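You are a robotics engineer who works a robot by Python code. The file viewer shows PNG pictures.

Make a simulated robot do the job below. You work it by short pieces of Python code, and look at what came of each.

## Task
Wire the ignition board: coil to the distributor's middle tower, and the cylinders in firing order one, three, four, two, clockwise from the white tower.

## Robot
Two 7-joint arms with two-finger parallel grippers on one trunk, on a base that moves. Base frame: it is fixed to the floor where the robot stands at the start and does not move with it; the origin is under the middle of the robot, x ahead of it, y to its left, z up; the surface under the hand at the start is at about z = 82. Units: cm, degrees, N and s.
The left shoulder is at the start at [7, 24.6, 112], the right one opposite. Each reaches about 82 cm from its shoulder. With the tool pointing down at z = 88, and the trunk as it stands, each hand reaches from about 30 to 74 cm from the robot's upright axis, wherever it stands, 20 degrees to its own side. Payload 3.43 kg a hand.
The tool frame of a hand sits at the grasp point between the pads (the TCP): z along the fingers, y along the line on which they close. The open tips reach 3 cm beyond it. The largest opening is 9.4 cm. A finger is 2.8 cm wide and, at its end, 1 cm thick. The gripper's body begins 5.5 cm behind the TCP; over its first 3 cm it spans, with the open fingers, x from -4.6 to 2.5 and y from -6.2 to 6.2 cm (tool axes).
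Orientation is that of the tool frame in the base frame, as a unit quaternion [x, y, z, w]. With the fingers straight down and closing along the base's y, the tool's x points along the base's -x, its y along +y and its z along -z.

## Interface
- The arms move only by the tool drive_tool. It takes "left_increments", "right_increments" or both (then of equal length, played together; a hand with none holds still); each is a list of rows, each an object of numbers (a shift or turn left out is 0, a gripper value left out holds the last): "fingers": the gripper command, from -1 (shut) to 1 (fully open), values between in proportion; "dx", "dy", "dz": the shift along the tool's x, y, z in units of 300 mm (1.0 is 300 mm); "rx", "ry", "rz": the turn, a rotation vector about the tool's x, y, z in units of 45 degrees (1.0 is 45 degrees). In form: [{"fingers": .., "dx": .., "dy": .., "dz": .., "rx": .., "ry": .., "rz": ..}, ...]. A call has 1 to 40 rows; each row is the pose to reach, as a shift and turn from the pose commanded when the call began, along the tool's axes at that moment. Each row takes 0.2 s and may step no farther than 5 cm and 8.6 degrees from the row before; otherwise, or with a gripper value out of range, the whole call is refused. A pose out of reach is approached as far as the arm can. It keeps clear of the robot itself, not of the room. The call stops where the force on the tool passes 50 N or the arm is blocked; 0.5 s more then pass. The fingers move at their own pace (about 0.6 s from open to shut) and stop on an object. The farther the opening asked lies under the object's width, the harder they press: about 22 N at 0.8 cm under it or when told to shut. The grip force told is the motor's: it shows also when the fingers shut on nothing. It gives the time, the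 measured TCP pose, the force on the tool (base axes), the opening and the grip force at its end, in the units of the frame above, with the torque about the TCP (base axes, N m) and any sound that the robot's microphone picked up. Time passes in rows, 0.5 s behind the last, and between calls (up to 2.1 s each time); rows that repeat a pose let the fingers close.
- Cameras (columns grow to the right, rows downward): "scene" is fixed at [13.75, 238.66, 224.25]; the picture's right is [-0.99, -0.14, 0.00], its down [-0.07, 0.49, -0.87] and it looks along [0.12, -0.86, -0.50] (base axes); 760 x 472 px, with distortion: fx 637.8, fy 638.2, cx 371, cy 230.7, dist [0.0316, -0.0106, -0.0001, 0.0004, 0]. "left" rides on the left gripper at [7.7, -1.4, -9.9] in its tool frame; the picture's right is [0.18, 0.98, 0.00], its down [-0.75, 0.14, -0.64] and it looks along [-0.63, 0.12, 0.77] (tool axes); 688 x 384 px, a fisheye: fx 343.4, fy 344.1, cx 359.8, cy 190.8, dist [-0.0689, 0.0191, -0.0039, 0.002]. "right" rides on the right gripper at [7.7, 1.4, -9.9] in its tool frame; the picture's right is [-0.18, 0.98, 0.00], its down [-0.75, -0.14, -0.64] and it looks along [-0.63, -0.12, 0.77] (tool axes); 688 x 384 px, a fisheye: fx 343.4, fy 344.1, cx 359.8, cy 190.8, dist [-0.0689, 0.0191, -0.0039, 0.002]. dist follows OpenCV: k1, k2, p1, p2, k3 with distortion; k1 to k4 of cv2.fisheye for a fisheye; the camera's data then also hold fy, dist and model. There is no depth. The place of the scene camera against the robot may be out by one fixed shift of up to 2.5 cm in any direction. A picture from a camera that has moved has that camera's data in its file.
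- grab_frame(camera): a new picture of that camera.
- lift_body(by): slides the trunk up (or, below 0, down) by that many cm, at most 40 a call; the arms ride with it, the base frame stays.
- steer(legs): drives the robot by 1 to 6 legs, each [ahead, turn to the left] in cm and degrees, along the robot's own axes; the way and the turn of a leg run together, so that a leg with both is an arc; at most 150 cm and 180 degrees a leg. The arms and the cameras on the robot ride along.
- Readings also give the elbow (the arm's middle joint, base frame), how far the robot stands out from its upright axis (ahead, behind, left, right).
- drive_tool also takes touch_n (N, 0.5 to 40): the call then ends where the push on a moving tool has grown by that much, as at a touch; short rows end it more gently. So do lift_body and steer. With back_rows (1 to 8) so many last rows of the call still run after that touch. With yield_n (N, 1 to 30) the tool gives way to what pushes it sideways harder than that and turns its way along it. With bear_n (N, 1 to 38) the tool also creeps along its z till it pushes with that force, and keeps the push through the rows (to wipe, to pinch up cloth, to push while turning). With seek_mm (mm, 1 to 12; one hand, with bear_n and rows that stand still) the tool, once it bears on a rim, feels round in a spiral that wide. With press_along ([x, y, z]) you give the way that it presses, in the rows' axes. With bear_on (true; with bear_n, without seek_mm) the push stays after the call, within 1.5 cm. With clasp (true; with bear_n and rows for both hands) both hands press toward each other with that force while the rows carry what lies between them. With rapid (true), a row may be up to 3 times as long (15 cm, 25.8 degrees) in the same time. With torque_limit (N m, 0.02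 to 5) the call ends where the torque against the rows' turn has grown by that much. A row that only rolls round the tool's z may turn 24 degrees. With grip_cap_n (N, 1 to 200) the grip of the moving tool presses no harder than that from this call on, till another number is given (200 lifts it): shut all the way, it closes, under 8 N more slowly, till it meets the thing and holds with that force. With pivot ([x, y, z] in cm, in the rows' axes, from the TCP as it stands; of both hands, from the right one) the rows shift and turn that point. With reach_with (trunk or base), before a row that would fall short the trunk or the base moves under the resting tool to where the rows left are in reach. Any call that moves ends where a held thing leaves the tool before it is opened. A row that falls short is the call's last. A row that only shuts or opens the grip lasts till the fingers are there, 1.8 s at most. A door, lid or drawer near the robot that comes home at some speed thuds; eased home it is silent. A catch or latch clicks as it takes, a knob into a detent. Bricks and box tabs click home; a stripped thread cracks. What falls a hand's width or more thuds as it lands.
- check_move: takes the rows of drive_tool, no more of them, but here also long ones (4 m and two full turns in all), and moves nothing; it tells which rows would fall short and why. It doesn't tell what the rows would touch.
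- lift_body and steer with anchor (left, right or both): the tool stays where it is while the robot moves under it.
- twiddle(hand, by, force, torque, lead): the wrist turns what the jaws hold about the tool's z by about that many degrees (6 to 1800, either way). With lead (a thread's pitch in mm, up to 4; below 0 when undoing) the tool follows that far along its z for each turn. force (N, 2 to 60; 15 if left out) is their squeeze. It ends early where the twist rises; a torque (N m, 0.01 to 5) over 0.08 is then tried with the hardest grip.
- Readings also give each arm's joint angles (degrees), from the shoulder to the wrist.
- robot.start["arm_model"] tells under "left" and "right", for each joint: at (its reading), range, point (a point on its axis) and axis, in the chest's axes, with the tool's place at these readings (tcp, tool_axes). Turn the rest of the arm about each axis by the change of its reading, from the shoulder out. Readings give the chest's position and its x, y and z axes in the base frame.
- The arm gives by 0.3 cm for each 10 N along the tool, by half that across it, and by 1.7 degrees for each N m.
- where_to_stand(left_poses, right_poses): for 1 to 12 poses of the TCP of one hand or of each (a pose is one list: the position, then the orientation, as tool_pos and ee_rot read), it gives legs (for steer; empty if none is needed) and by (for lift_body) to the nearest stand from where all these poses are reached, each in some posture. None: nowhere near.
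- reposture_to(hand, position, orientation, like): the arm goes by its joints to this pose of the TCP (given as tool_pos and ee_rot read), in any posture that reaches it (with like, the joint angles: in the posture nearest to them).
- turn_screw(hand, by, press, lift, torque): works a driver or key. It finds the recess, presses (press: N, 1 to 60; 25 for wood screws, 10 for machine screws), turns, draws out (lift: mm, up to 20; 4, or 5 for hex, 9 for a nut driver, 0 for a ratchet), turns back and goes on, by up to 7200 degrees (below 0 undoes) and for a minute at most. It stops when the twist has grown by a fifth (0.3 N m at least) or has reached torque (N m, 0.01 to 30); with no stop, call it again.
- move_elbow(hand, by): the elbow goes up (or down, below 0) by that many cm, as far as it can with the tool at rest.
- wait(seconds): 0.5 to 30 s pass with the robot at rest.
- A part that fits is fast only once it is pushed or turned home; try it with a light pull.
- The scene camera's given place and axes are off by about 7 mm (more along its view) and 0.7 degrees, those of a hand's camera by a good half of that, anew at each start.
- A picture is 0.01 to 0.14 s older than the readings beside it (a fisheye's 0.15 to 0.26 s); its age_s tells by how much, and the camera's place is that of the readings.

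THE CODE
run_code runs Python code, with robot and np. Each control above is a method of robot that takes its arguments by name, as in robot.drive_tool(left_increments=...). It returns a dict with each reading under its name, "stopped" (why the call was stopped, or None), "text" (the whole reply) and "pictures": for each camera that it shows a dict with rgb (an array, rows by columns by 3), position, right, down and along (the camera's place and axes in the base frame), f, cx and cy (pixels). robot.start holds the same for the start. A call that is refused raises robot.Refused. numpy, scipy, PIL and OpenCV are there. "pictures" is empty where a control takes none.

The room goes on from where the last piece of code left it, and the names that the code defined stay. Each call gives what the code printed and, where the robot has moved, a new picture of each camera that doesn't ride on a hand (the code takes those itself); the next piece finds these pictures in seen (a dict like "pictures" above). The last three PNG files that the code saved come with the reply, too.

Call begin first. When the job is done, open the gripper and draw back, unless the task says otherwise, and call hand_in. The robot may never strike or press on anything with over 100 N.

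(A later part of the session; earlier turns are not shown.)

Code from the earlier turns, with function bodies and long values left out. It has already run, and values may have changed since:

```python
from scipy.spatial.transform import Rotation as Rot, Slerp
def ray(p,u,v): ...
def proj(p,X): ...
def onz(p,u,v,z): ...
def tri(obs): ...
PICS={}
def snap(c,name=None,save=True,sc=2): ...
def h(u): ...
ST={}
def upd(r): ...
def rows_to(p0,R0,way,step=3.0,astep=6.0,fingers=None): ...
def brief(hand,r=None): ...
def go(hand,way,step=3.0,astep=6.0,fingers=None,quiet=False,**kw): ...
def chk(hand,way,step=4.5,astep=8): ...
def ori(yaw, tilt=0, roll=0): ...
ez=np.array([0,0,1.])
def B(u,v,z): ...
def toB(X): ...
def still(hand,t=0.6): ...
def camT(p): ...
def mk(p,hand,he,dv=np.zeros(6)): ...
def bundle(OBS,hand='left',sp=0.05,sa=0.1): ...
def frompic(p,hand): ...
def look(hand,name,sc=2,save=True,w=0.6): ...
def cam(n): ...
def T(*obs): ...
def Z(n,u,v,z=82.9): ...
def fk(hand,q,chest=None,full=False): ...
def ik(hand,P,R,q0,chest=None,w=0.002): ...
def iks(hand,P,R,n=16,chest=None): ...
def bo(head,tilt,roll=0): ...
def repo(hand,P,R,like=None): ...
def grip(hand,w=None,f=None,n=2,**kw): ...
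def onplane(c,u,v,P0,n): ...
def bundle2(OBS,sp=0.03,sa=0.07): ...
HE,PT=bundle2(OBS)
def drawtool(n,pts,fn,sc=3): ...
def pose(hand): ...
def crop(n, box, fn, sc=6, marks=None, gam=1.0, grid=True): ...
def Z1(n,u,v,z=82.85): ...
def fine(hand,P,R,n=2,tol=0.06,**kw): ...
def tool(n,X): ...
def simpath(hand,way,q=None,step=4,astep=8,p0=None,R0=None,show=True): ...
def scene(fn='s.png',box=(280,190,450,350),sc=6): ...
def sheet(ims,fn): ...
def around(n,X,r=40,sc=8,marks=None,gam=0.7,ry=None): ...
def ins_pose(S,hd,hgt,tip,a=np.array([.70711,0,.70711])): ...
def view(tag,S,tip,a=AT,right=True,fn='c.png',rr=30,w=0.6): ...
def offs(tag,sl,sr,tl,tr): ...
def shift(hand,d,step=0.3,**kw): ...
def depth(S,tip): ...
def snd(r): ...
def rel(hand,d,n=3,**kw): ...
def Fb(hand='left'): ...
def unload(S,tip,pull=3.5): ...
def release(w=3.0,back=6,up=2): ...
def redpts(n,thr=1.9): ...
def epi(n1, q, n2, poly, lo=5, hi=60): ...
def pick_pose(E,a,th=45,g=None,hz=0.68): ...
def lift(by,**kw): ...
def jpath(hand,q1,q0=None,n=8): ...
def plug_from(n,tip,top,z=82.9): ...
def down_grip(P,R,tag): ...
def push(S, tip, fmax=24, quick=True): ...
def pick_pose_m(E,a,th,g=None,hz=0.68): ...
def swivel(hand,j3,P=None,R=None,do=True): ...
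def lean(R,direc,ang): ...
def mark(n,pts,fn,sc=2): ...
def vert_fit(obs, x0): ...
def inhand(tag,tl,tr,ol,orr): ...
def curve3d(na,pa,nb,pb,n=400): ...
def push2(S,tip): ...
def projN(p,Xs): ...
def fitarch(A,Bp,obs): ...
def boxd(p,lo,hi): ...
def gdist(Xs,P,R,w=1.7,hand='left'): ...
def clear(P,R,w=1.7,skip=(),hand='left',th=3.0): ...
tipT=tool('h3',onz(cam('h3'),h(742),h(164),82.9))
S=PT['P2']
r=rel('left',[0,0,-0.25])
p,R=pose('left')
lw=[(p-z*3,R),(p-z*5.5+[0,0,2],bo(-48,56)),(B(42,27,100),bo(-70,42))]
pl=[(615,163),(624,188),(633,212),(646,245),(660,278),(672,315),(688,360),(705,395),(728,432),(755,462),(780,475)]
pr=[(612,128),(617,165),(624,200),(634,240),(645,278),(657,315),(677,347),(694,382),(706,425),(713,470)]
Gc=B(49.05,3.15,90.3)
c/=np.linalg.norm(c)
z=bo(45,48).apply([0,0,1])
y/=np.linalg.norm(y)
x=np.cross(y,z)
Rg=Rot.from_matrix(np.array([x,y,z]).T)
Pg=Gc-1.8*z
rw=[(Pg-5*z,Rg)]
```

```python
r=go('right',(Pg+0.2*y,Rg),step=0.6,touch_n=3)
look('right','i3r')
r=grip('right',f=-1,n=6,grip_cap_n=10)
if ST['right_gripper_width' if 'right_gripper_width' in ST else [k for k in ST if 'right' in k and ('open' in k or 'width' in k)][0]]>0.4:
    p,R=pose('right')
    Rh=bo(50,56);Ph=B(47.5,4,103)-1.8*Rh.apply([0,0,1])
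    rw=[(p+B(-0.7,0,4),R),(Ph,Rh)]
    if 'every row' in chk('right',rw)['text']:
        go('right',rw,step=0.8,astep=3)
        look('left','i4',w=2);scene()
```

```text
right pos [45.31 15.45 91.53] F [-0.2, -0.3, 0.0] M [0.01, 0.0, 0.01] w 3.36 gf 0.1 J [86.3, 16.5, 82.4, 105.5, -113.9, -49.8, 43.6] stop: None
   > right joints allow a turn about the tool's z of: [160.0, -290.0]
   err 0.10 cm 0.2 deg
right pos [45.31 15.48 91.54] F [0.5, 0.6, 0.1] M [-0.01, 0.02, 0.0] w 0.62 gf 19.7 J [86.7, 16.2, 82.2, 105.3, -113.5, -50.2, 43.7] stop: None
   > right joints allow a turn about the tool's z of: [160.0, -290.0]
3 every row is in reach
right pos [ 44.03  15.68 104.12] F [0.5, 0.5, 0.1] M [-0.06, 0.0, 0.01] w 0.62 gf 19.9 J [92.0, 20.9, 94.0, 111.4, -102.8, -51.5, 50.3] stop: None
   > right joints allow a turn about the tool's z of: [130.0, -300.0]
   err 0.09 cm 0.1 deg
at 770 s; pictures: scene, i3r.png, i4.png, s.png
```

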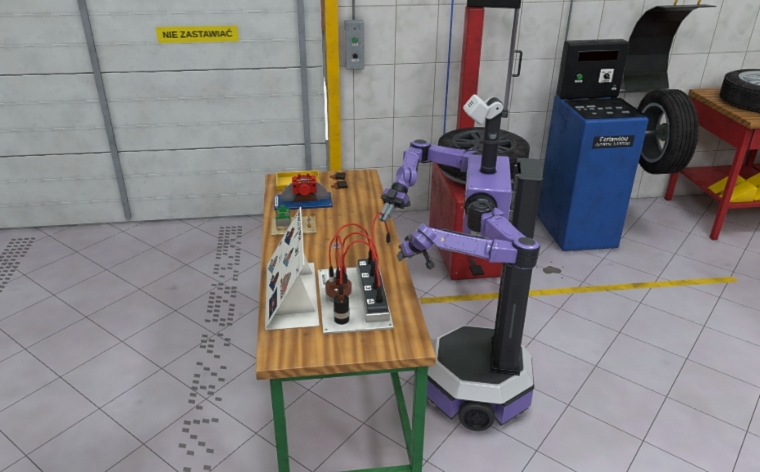

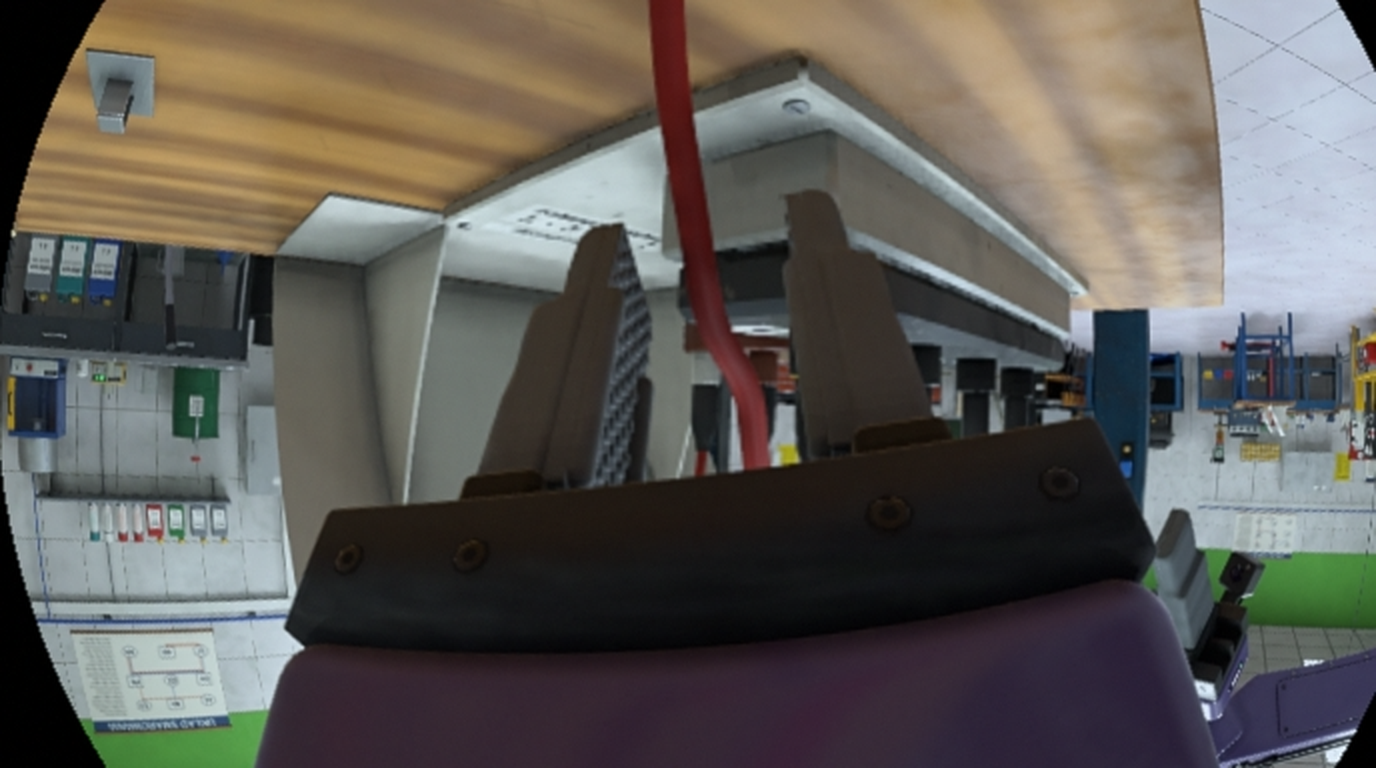

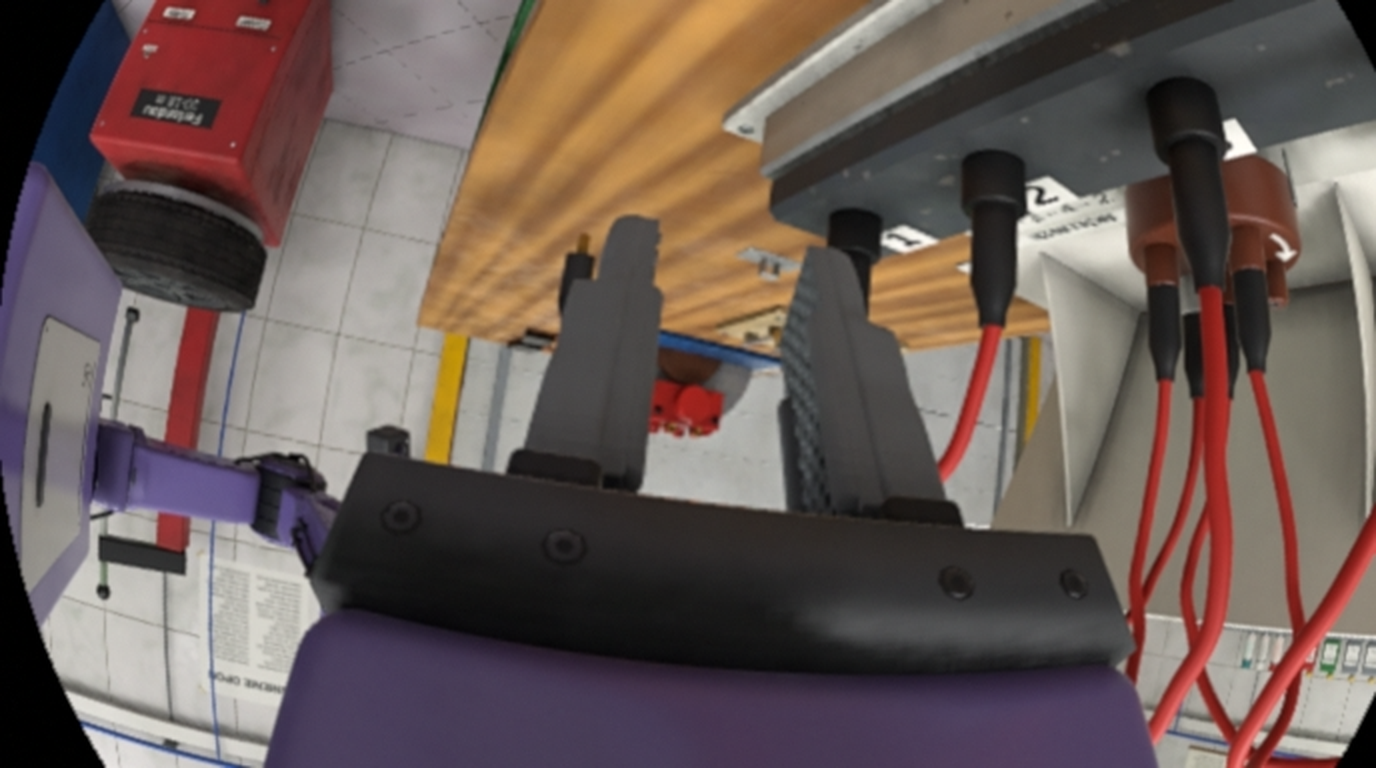

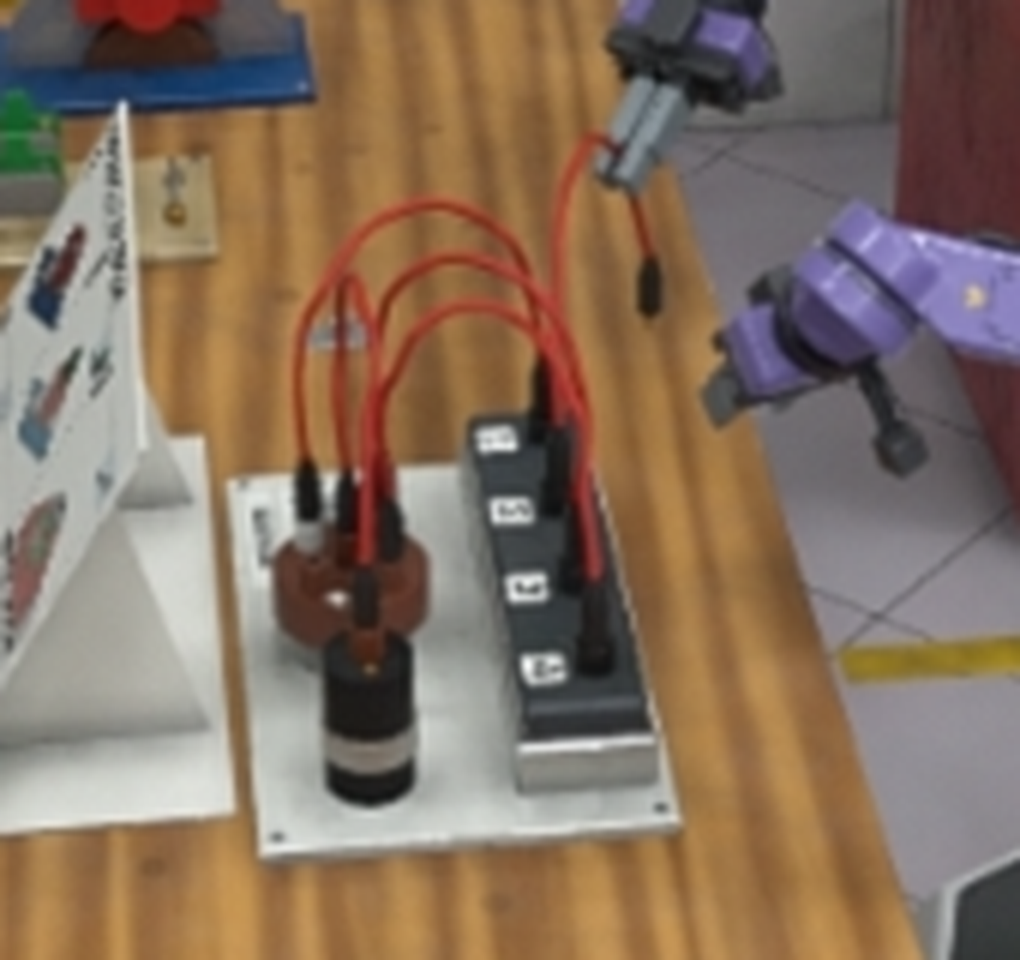

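```python
def gdist(Xs,P,R,w=1.7,hand='left'):
    p=R.inv().apply(Xs-P);pa=p.copy();pa[:,1]=np.abs(pa[:,1]);cy=-1.4 if hand=='left' else 1.4
    D={'tip':boxd(pa,[-1.35,w/2,0.5],[1.35,w/2+1,3.05]),'fing':boxd(pa,[-1.35,w/2,-5.5],[1.35,w/2+1.6,0.8]),
       'rail':boxd(p,[-2.5,-4.5,-7.5],[2.5,4.5,-5.5]),'motor':boxd(p,[-4.6,-1.6,-10],[0,1.6,-5.5]),
       'house':boxd(p,[-2.6,-4,-12],[2.6,4,-7.5]),'wrist':np.maximum(np.hypot(p[:,0],p[:,1])-3.3,np.maximum(p[:,2]+12,-16-p[:,2])),
       'ball':np.linalg.norm(p-[0,0,-19],axis=1)-5.2,'cam':boxd(p,[6.2,cy-1.8,-12.2],[10,cy+1.8,-8.8]),'arm':boxd(p,[2,cy-0.8,-15],[8,cy+0.8,-11])}
    k=min(D,key=lambda k:D[k].min());return D[k].min(),k
def tipfor(th,depth=0.95,low=0.15):
    s,c=np.sin(np.radians(th)),np.cos(np.radians(th));a=np.array([s,0,c]);f=np.array([-c,0,s])  # f: forward in tool axes
    front=np.array([-1.35,0,3.05]);lowc=np.array([1.35,0,3.05])
    return a*(lowc@a+low+1.43)+f*(front@f-depth),a
for th in (45,42,39):
    tp,a=tipfor(th);print(th,tp)
    for phi in (114,118,122,126):
        P,R=ins_pose(PT['D2'],phi-180,-1.43,tp,a)
        print('  ',phi,clear(P,R,2.2,th=2))
```

```text
45 [1.79 0.   4.85]
   114 M 0.3(tip) D4 0.8(fing) C 0.4(house) | a4 0.8(rail) aC -1.4(wrist)
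   118 M 0.3(tip) D4 0.7(fing) C 0.2(house) | a4 0.6(rail) aC -1.0(house)
   122 M 0.4(tip) D4 0.5(fing) C 0.1(house) | a4 0.3(rail) aC -0.3(house)
   126 M 0.4(tip) D4 0.3(fing) C 0.4(house) | a4 0.1(motor) aC 0.4(house)
42 [1.62 0.   4.93]
   114 M 0.3(tip) D4 0.8(fing) C 1.0(house) | a4 0.4(rail) aC -1.5(wrist)
   118 M 0.3(tip) D4 0.7(fing) C 0.8(house) | a4 0.2(rail) aC -0.8(wrist)
   122 M 0.4(tip) D4 0.5(fing) C 0.6(house) | a4 0.0(rail) aC -0.3(house)
   126 M 0.4(tip) D4 0.3(fing) C 0.8(house) | a4 -0.1(rail) aC 0.4(house)
39 [1.45 0.   5.  ]
   114 M 0.3(tip) D4 0.8(fing) C 1.4(cam) | a4 0.1(rail) aC -1.7(wrist)
   118 M 0.3(tip) D4 0.7(fing) C 1.4(house) | a4 -0.0(rail) aC -1.1(ball)
   122 M 0.4(tip) D4 0.5(fing) C 1.2(house) | a4 -0.1(rail) aC -0.6(ball)
   126 M 0.4(fing) D4 0.3(fing) C 1.2(house) | a4 -0.3(rail) aC 0.0(ball)
at 770 s; pictures: none, as the robot has not moved
```

```python
tip41,a41=tipfor(41);print(tip41)
Rh=bo(52,74);Ph=B(46.5,4,103)-1.8*Rh.apply([0,0,1])
if 'every row' in chk('right',(Ph,Rh))['text']: go('right',(Ph,Rh),step=0.5,astep=2)
Xt=B(46.3,3.7,88.6)
hdL=-74;hv=B(np.cos(np.radians(hdL)),np.sin(np.radians(hdL)),0)
Pl,Rl=ins_pose(Xt,hdL,0,tip41,a41)
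lw=[(Pl-10*hv+[0,0,2],Rl)]
simpath('left',lw+[(Pl,Rl)])
if 'every row' in chk('left',lw+[(Pl,Rl)])['text']:
    go('left',lw,fingers=4.2/4.7-1,step=2)
    look('left','i5',w=1.5)
    go('left',(Pl-7*hv+[0,0,-2.2],Rl),step=1.5)
    look('left','i6',w=0.8);scene()
```

```text
[1.57 0.   4.96]
3 every row is in reach
right pos [ 43.    15.12 103.62] F [-0.4, 0.9, -1.5] M [-0.07, 0.0, 0.01] w 0.62 gf 19.7 J [76.5, 27.1, 97.8, 118.9, -133.3, -36.9, 54.5] stop: None
   > right joints allow a turn about the tool's z of: [160.0, -270.0]
   err 0.05 cm 0.3 deg
[42.97 15.3  95.37] [ 83. 108.  93. 141. -55. -58. -17.] maxerr 0.00 maxstep 7 elbow [ 16.  51. 112.]
[45.73  5.69 93.37] [ 82.  84.  92. 136. -76. -53.   6.] maxerr 0.00 maxstep 8 elbow [ 27.  47. 110.]
6 every row is in reach
left pos [37.12 26.52 95.25] F [0.2, 1.2, 0.8] M [0.04, 0.0, 0.01] w 4.18 gf 0.0 J [83.9, 107.8, 92.1, 141.3, -55.6, -58.1, -17.2] stop: None
   > left joints allow a turn about the tool's z of: [160.0, -230.0]
   err 0.11 cm 0.2 deg
left pos [38.74 24.15 91.05] F [-0.3, 0.4, -0.9] M [0.01, 0.01, 0.0] w 4.18 gf 0.0 J [80.4, 99.7, 86.6, 139.3, -68.7, -49.0, -13.8] stop: None
   > left joints allow a turn about the tool's z of: [160.0, -180.0]
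   err 0.23 cm 0.3 deg
at 778 s; pictures: scene, i5.png, i6.png, s.png
```

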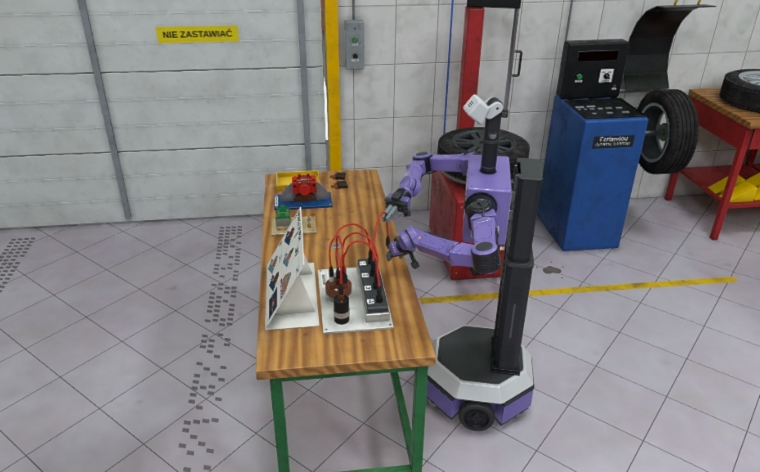

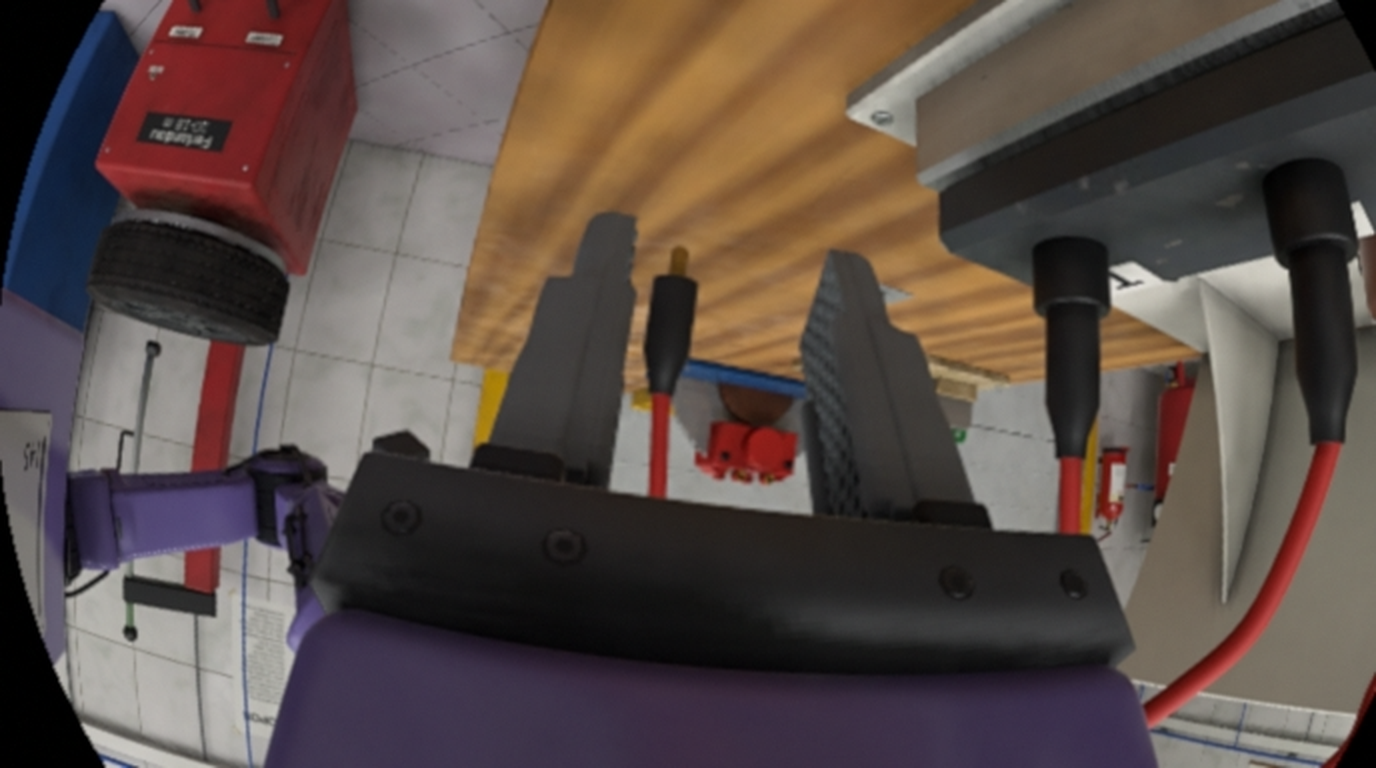

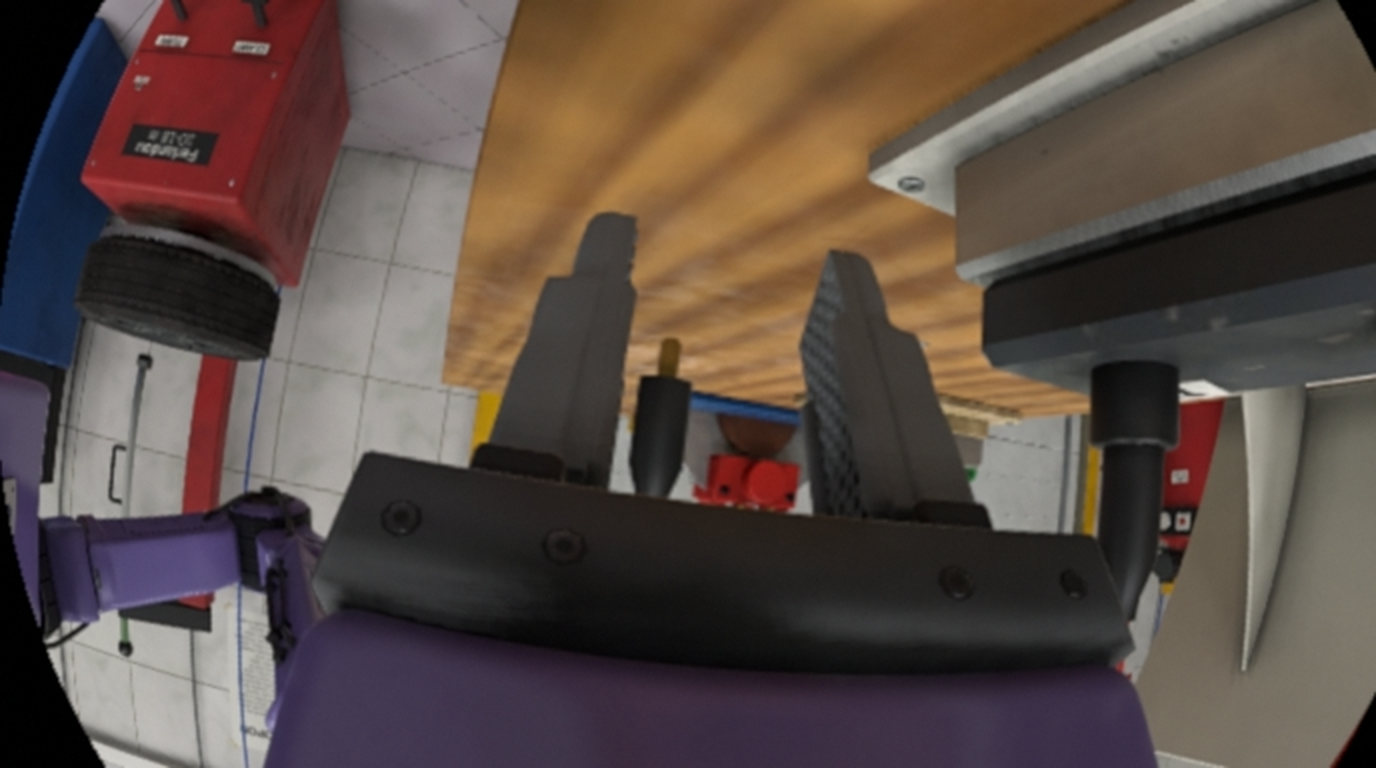

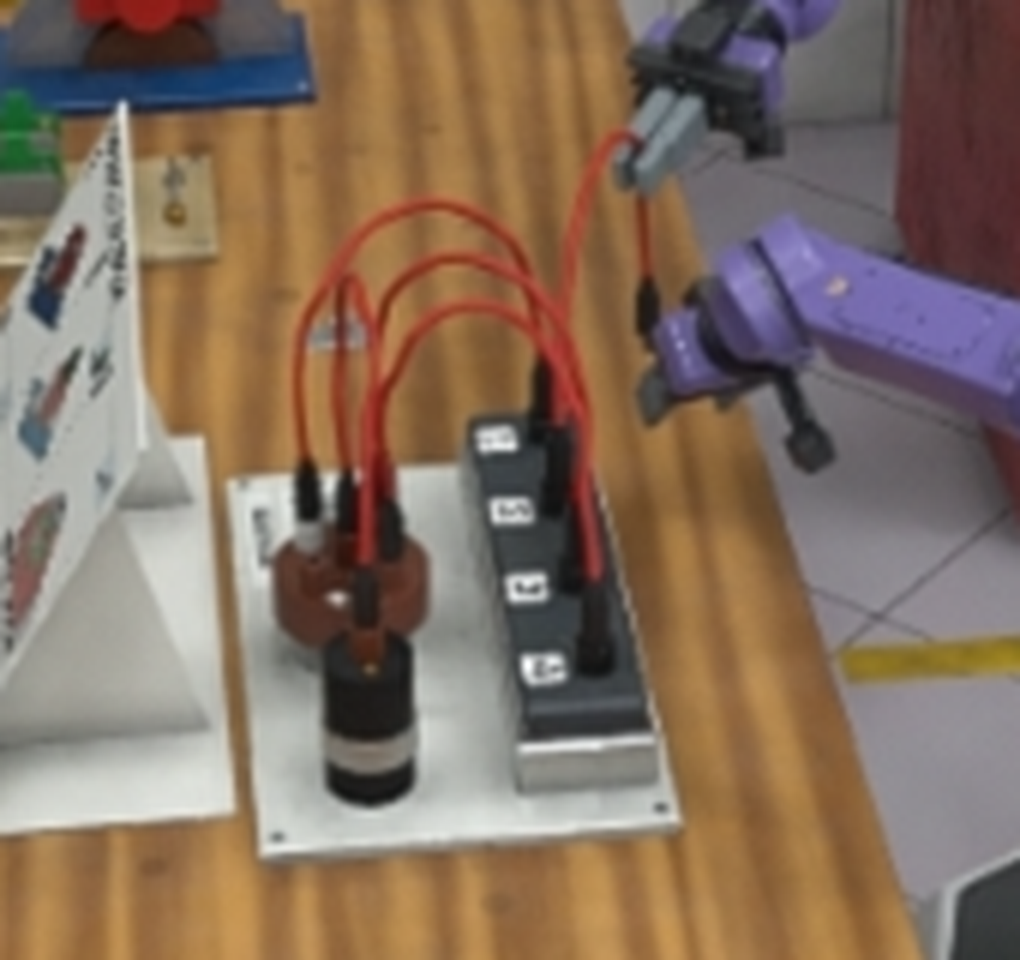

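```python
Xt=vert_fit([('i5',0,681,246),('i5',1.43,675,278),('i5',5.83,660,393),('i6',0,672,338),('i6',1.43,666,378)],Xt)
Pl,Rl=ins_pose(Xt,hdL,0,tip41,a41)
pr_,Rr_=pose('right')
pts=np.array([pr_+Rr_.apply([x,y,z]) for x in (-1.35,1.35) for y in (-1.4,1.4) for z in np.linspace(-5,3.05,9)])
print('hand gap',gdist(pts,Pl,Rl,4.2))
lw=[(Pl-4.5*hv,Rl),(Pl-2.5*hv,Rl)]
if 'every row' in chk('left',lw+[(Pl,Rl)])['text']:
    go('left',lw,step=0.8)
    look('left','i7',w=1)
    print(proj(cam('i7'),Xt)*2,proj(cam('i7'),Xt+5.83*ez)*2)
```

```text
tip [45.8   3.06 88.44] [ 0.3 -0.5  0.8  0.5  0.7 -1.1 -0.9  0.  -0.7  0.9]
hand gap (np.float64(0.5216990175025593), 'motor')
3 every row is in reach
left pos [40.93 19.58 93.27] F [0.8, -0.8, -0.7] M [-0.03, -0.02, 0.0] w 4.18 gf 0.1 J [83.3, 88.9, 89.4, 138.2, -73.5, -52.5, 1.7] stop: None
   > left joints allow a turn about the tool's z of: [170.0, -170.0]
   err 0.05 cm 0.3 deg
[715.51 224.27] [687.08 435.42]
at 781 s; pictures: scene, i7.png
```

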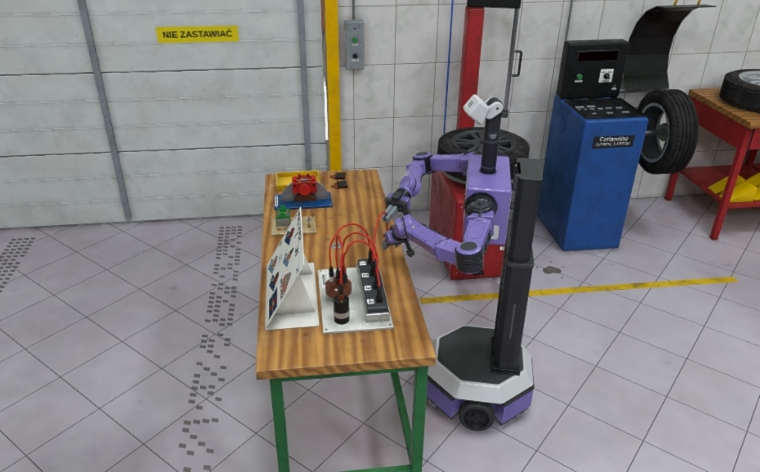

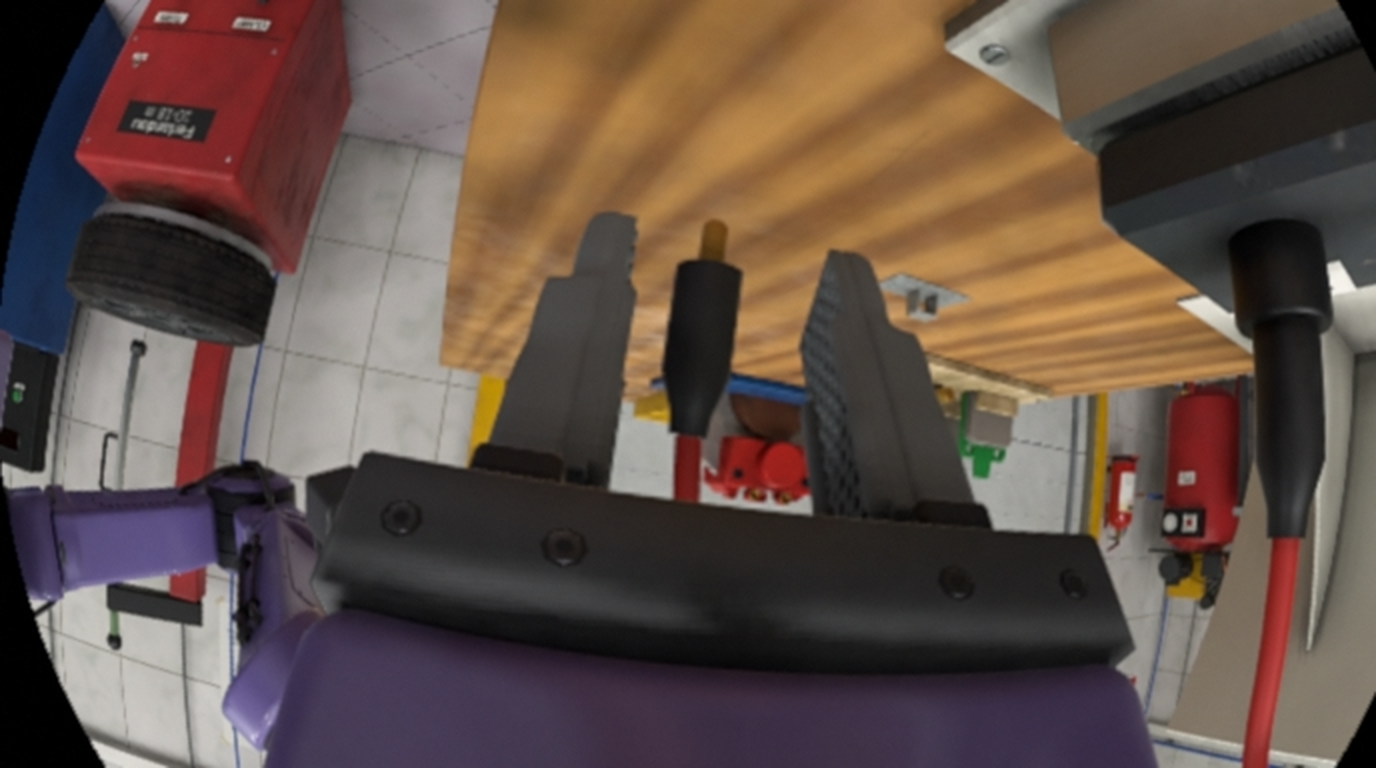

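```python
Xt=vert_fit([('i5',0,681,246),('i5',5.83,660,393),('i6',0,672,338),('i7',0,716,220),('i7',1.43,709,264),('i7',5.83,686,433)],Xt)
Pl,Rl=ins_pose(Xt,hdL,0,tip41,a41)
r=go('left',(Pl+0.05*hv,Rl),step=0.25,touch_n=2.5)
look('left','i8',w=0.8)
print(proj(cam('i8'),Xt)*2,proj(cam('i8'),Xt+5.83*ez)*2, tool('i8',Xt))
if not r['stopped']:
    grip('left',f=-1,n=4)
    look('left','i9')
```

```text
tip [45.66  3.38 88.45] [ 0.1 -2.   0.3 -1.7 -1.3 -1.1  0.  -0.   0.1  2.5  0.5  1. ]
left pos [41.99 17.6  93.34] F [0.7, -0.1, 0.3] M [-0.01, 0.03, 0.01] w 4.18 gf 0.1 J [83.9, 83.6, 89.1, 136.6, -76.9, -52.6, 7.0] stop: None
   > left joints allow a turn about the tool's z of: [180.0, -160.0]
   err 0.17 cm 0.3 deg
[732.3  179.37] [700.85 421.24] [ 1.76 -0.01  4.91]
left pos [42.01 17.61 93.33] F [-0.8, 0.1, 0.3] M [0.0, 0.04, 0.01] w 1.57 gf 22.3 J [83.9, 83.5, 89.1, 136.5, -76.9, -52.5, 7.0] stop: None
   > left joints allow a turn about the tool's z of: [180.0, -160.0]
at 786 s; pictures: scene, i8.png, i9.png
```

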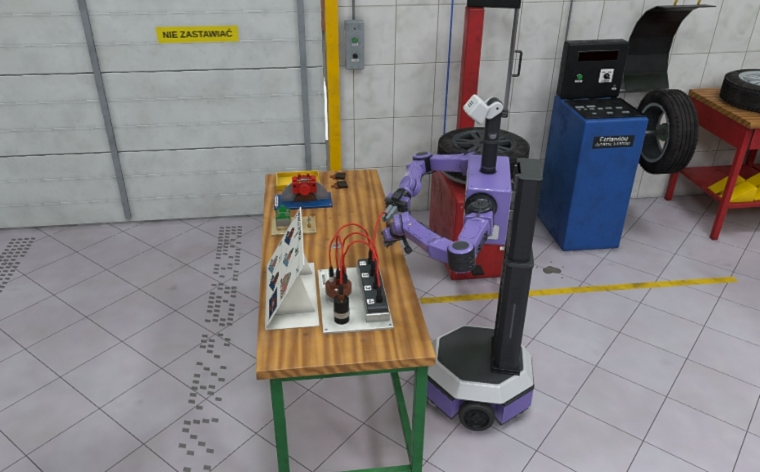

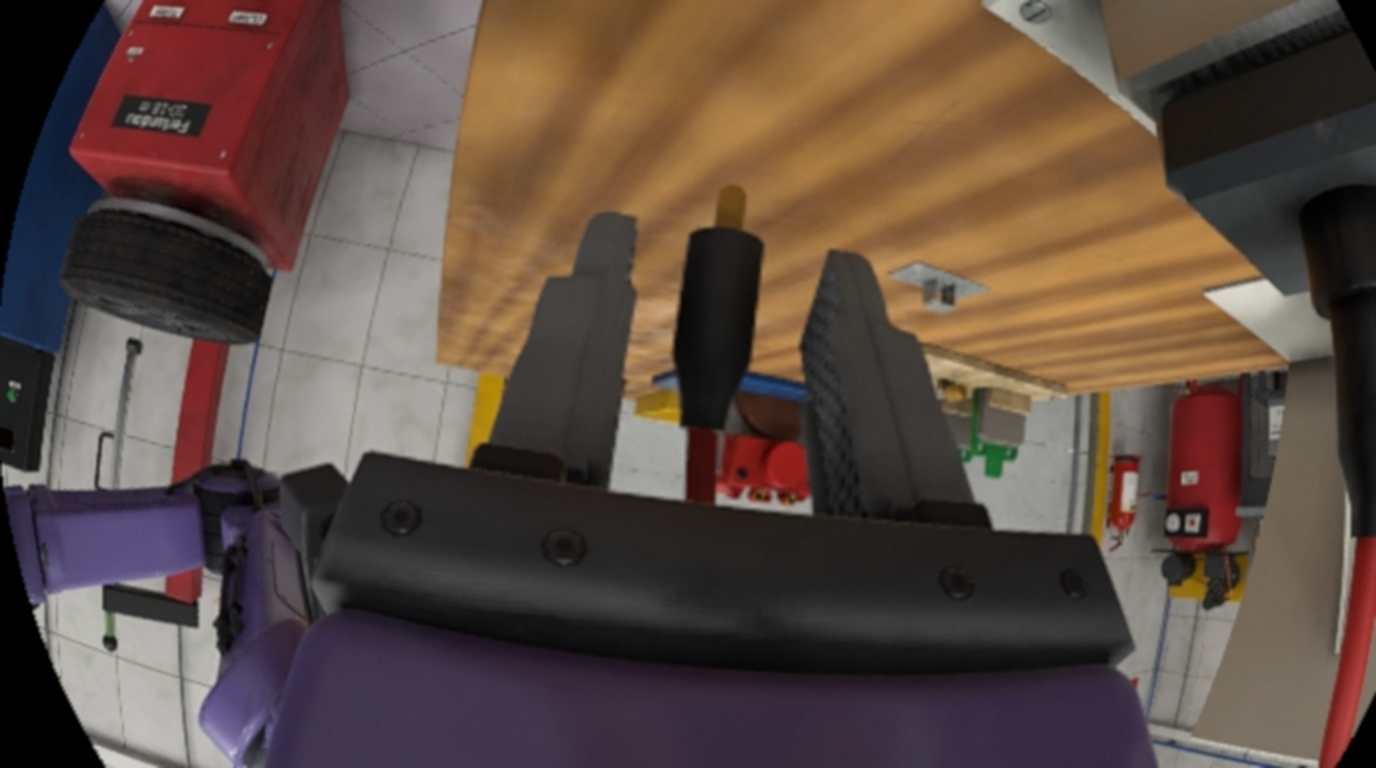

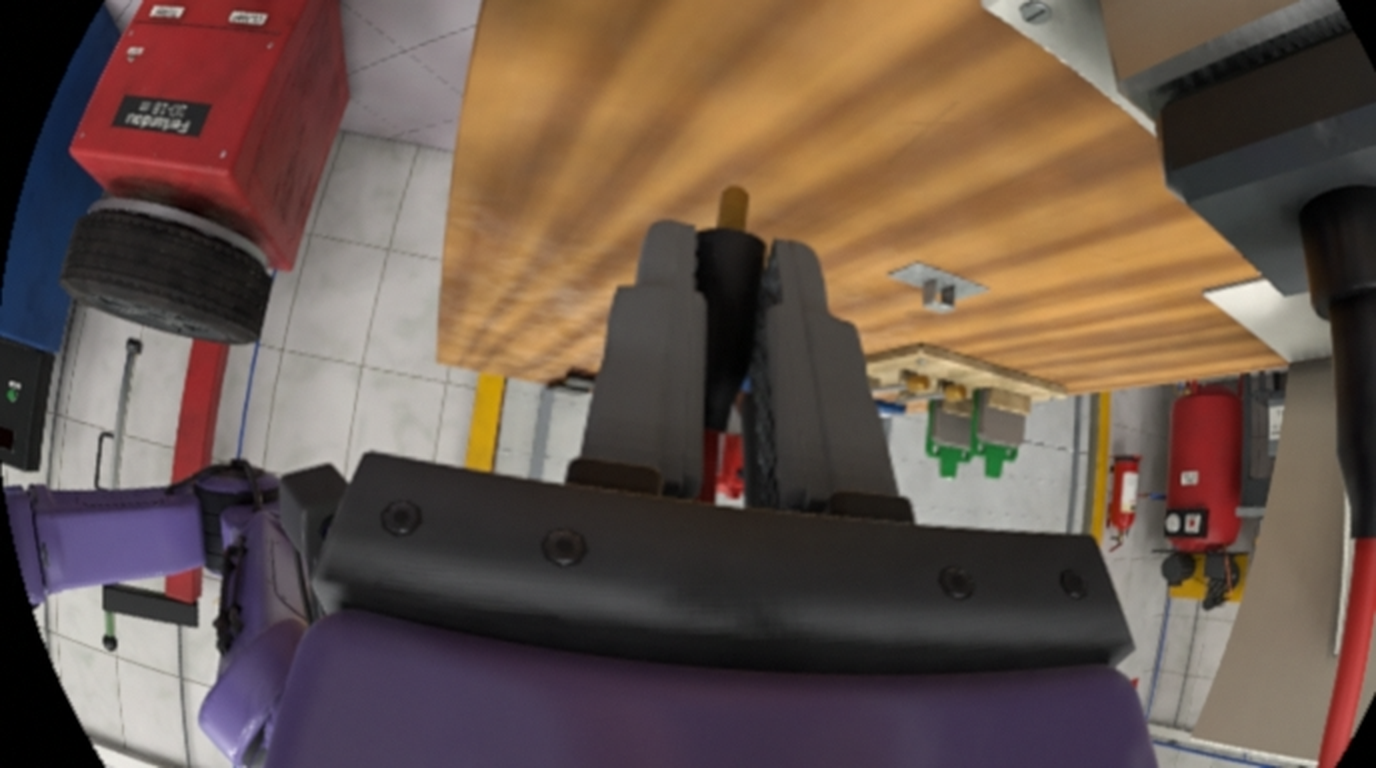

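```python
shift('right',1.5*hv+[0,0,-0.1],step=0.3,touch_n=4)
grip('right',1.6,grip_cap_n=200)
p,R=pose('right');z=R.apply([0,0,1])
rw=[(p-4*z+[0,0,0.5],R),(B(39,-6,104),bo(45,55))]
if 'every row' in chk('right',rw)['text']:
    go('right',rw[:1],step=0.5,touch_n=4);go('right',rw[1:],step=1.2)
p,R=pose('left')
lw=[(p+B(0,4,5),R)]
if 'every row' in chk('left',lw)['text']: go('left',lw,step=0.8)
rw=[(B(37,-1,100),bo(36,35))]
if 'every row' in chk('right',rw)['text']: go('right',rw,fingers=1)
look('left','j1',save=False);look('right','j1r',w=0)
tp,tR=PICS['j1']['tp'],PICS['j1']['tR']
m=[tp+tR.apply(tip41-k*a41) for k in (0,1.43,5.83)]
sheet([around('j1',(m[0]+m[2])/2,72,5,m),around('j1r',(m[0]+m[2])/2,60,6,m)],'c.png');scene()
```

```text
right pos [ 43.71  13.93 103.33] F [-0.6, 0.7, 0.3] M [-0.03, 0.06, 0.0] w 0.62 gf 19.5 J [77.3, 29.5, 97.2, 119.0, -131.9, -34.2, 52.3] stop: None
   > right joints allow a turn about the tool's z of: [160.0, -270.0]
   err 0.18 cm 0.1 deg
right pos [ 43.66  13.76 103.31] F [-0.5, 0.9, -0.1] M [-0.02, 0.0, -0.02] w 1.64 gf 0.1 J [76.8, 29.5, 97.5, 119.2, -132.5, -35.0, 53.0] stop: None
   > right joints allow a turn about the tool's z of: [160.0, -270.0]
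4 every row is in reach
right pos [ 42.33  10.2  104.88] F [-0.8, -0.6, -0.6] M [0.0, -0.01, -0.03] w 1.64 gf 0.0 J [79.1, 37.2, 98.1, 126.4, -128.9, -34.9, 52.9] stop: None
   > right joints allow a turn about the tool's z of: [160.0, -270.0]
   err 0.02 cm 0.1 deg
right pos [ 39.1    4.84 103.86] F [0.6, -1.2, 0.9] M [-0.02, -0.02, 0.03] w 1.64 gf 0.2 J [94.2, 43.1, 93.9, 135.2, -103.4, -55.4, 58.9] stop: None
   > right joints allow a turn about the tool's z of: [110.0, -300.0]
   err 0.22 cm 0.4 deg
2 every row is in reach
left pos [40.86 21.45 98.36] F [-0.3, 0.2, 0.4] M [0.02, 0.03, 0.01] w 1.56 gf 22.4 J [90.0, 92.4, 93.2, 137.6, -60.2, -61.6, 0.4] stop: None
   > left joints allow a turn about the tool's z of: [170.0, -170.0]
   err 0.15 cm 0.1 deg
3 every row is in reach
right pos [35.81  9.2  99.93] F [-1.1, -0.1, -0.4] M [0.03, 0.0, -0.02] w 9.34 gf 0.0 J [104.2, 21.4, 87.9, 126.1, -86.0, -76.3, 81.5] stop: None
   > right joints allow a turn about the tool's z of: [90.0, -250.0]
   err 0.12 cm 0.2 deg
at 797 s; pictures: scene, j1r.png, c.png, s.png
```

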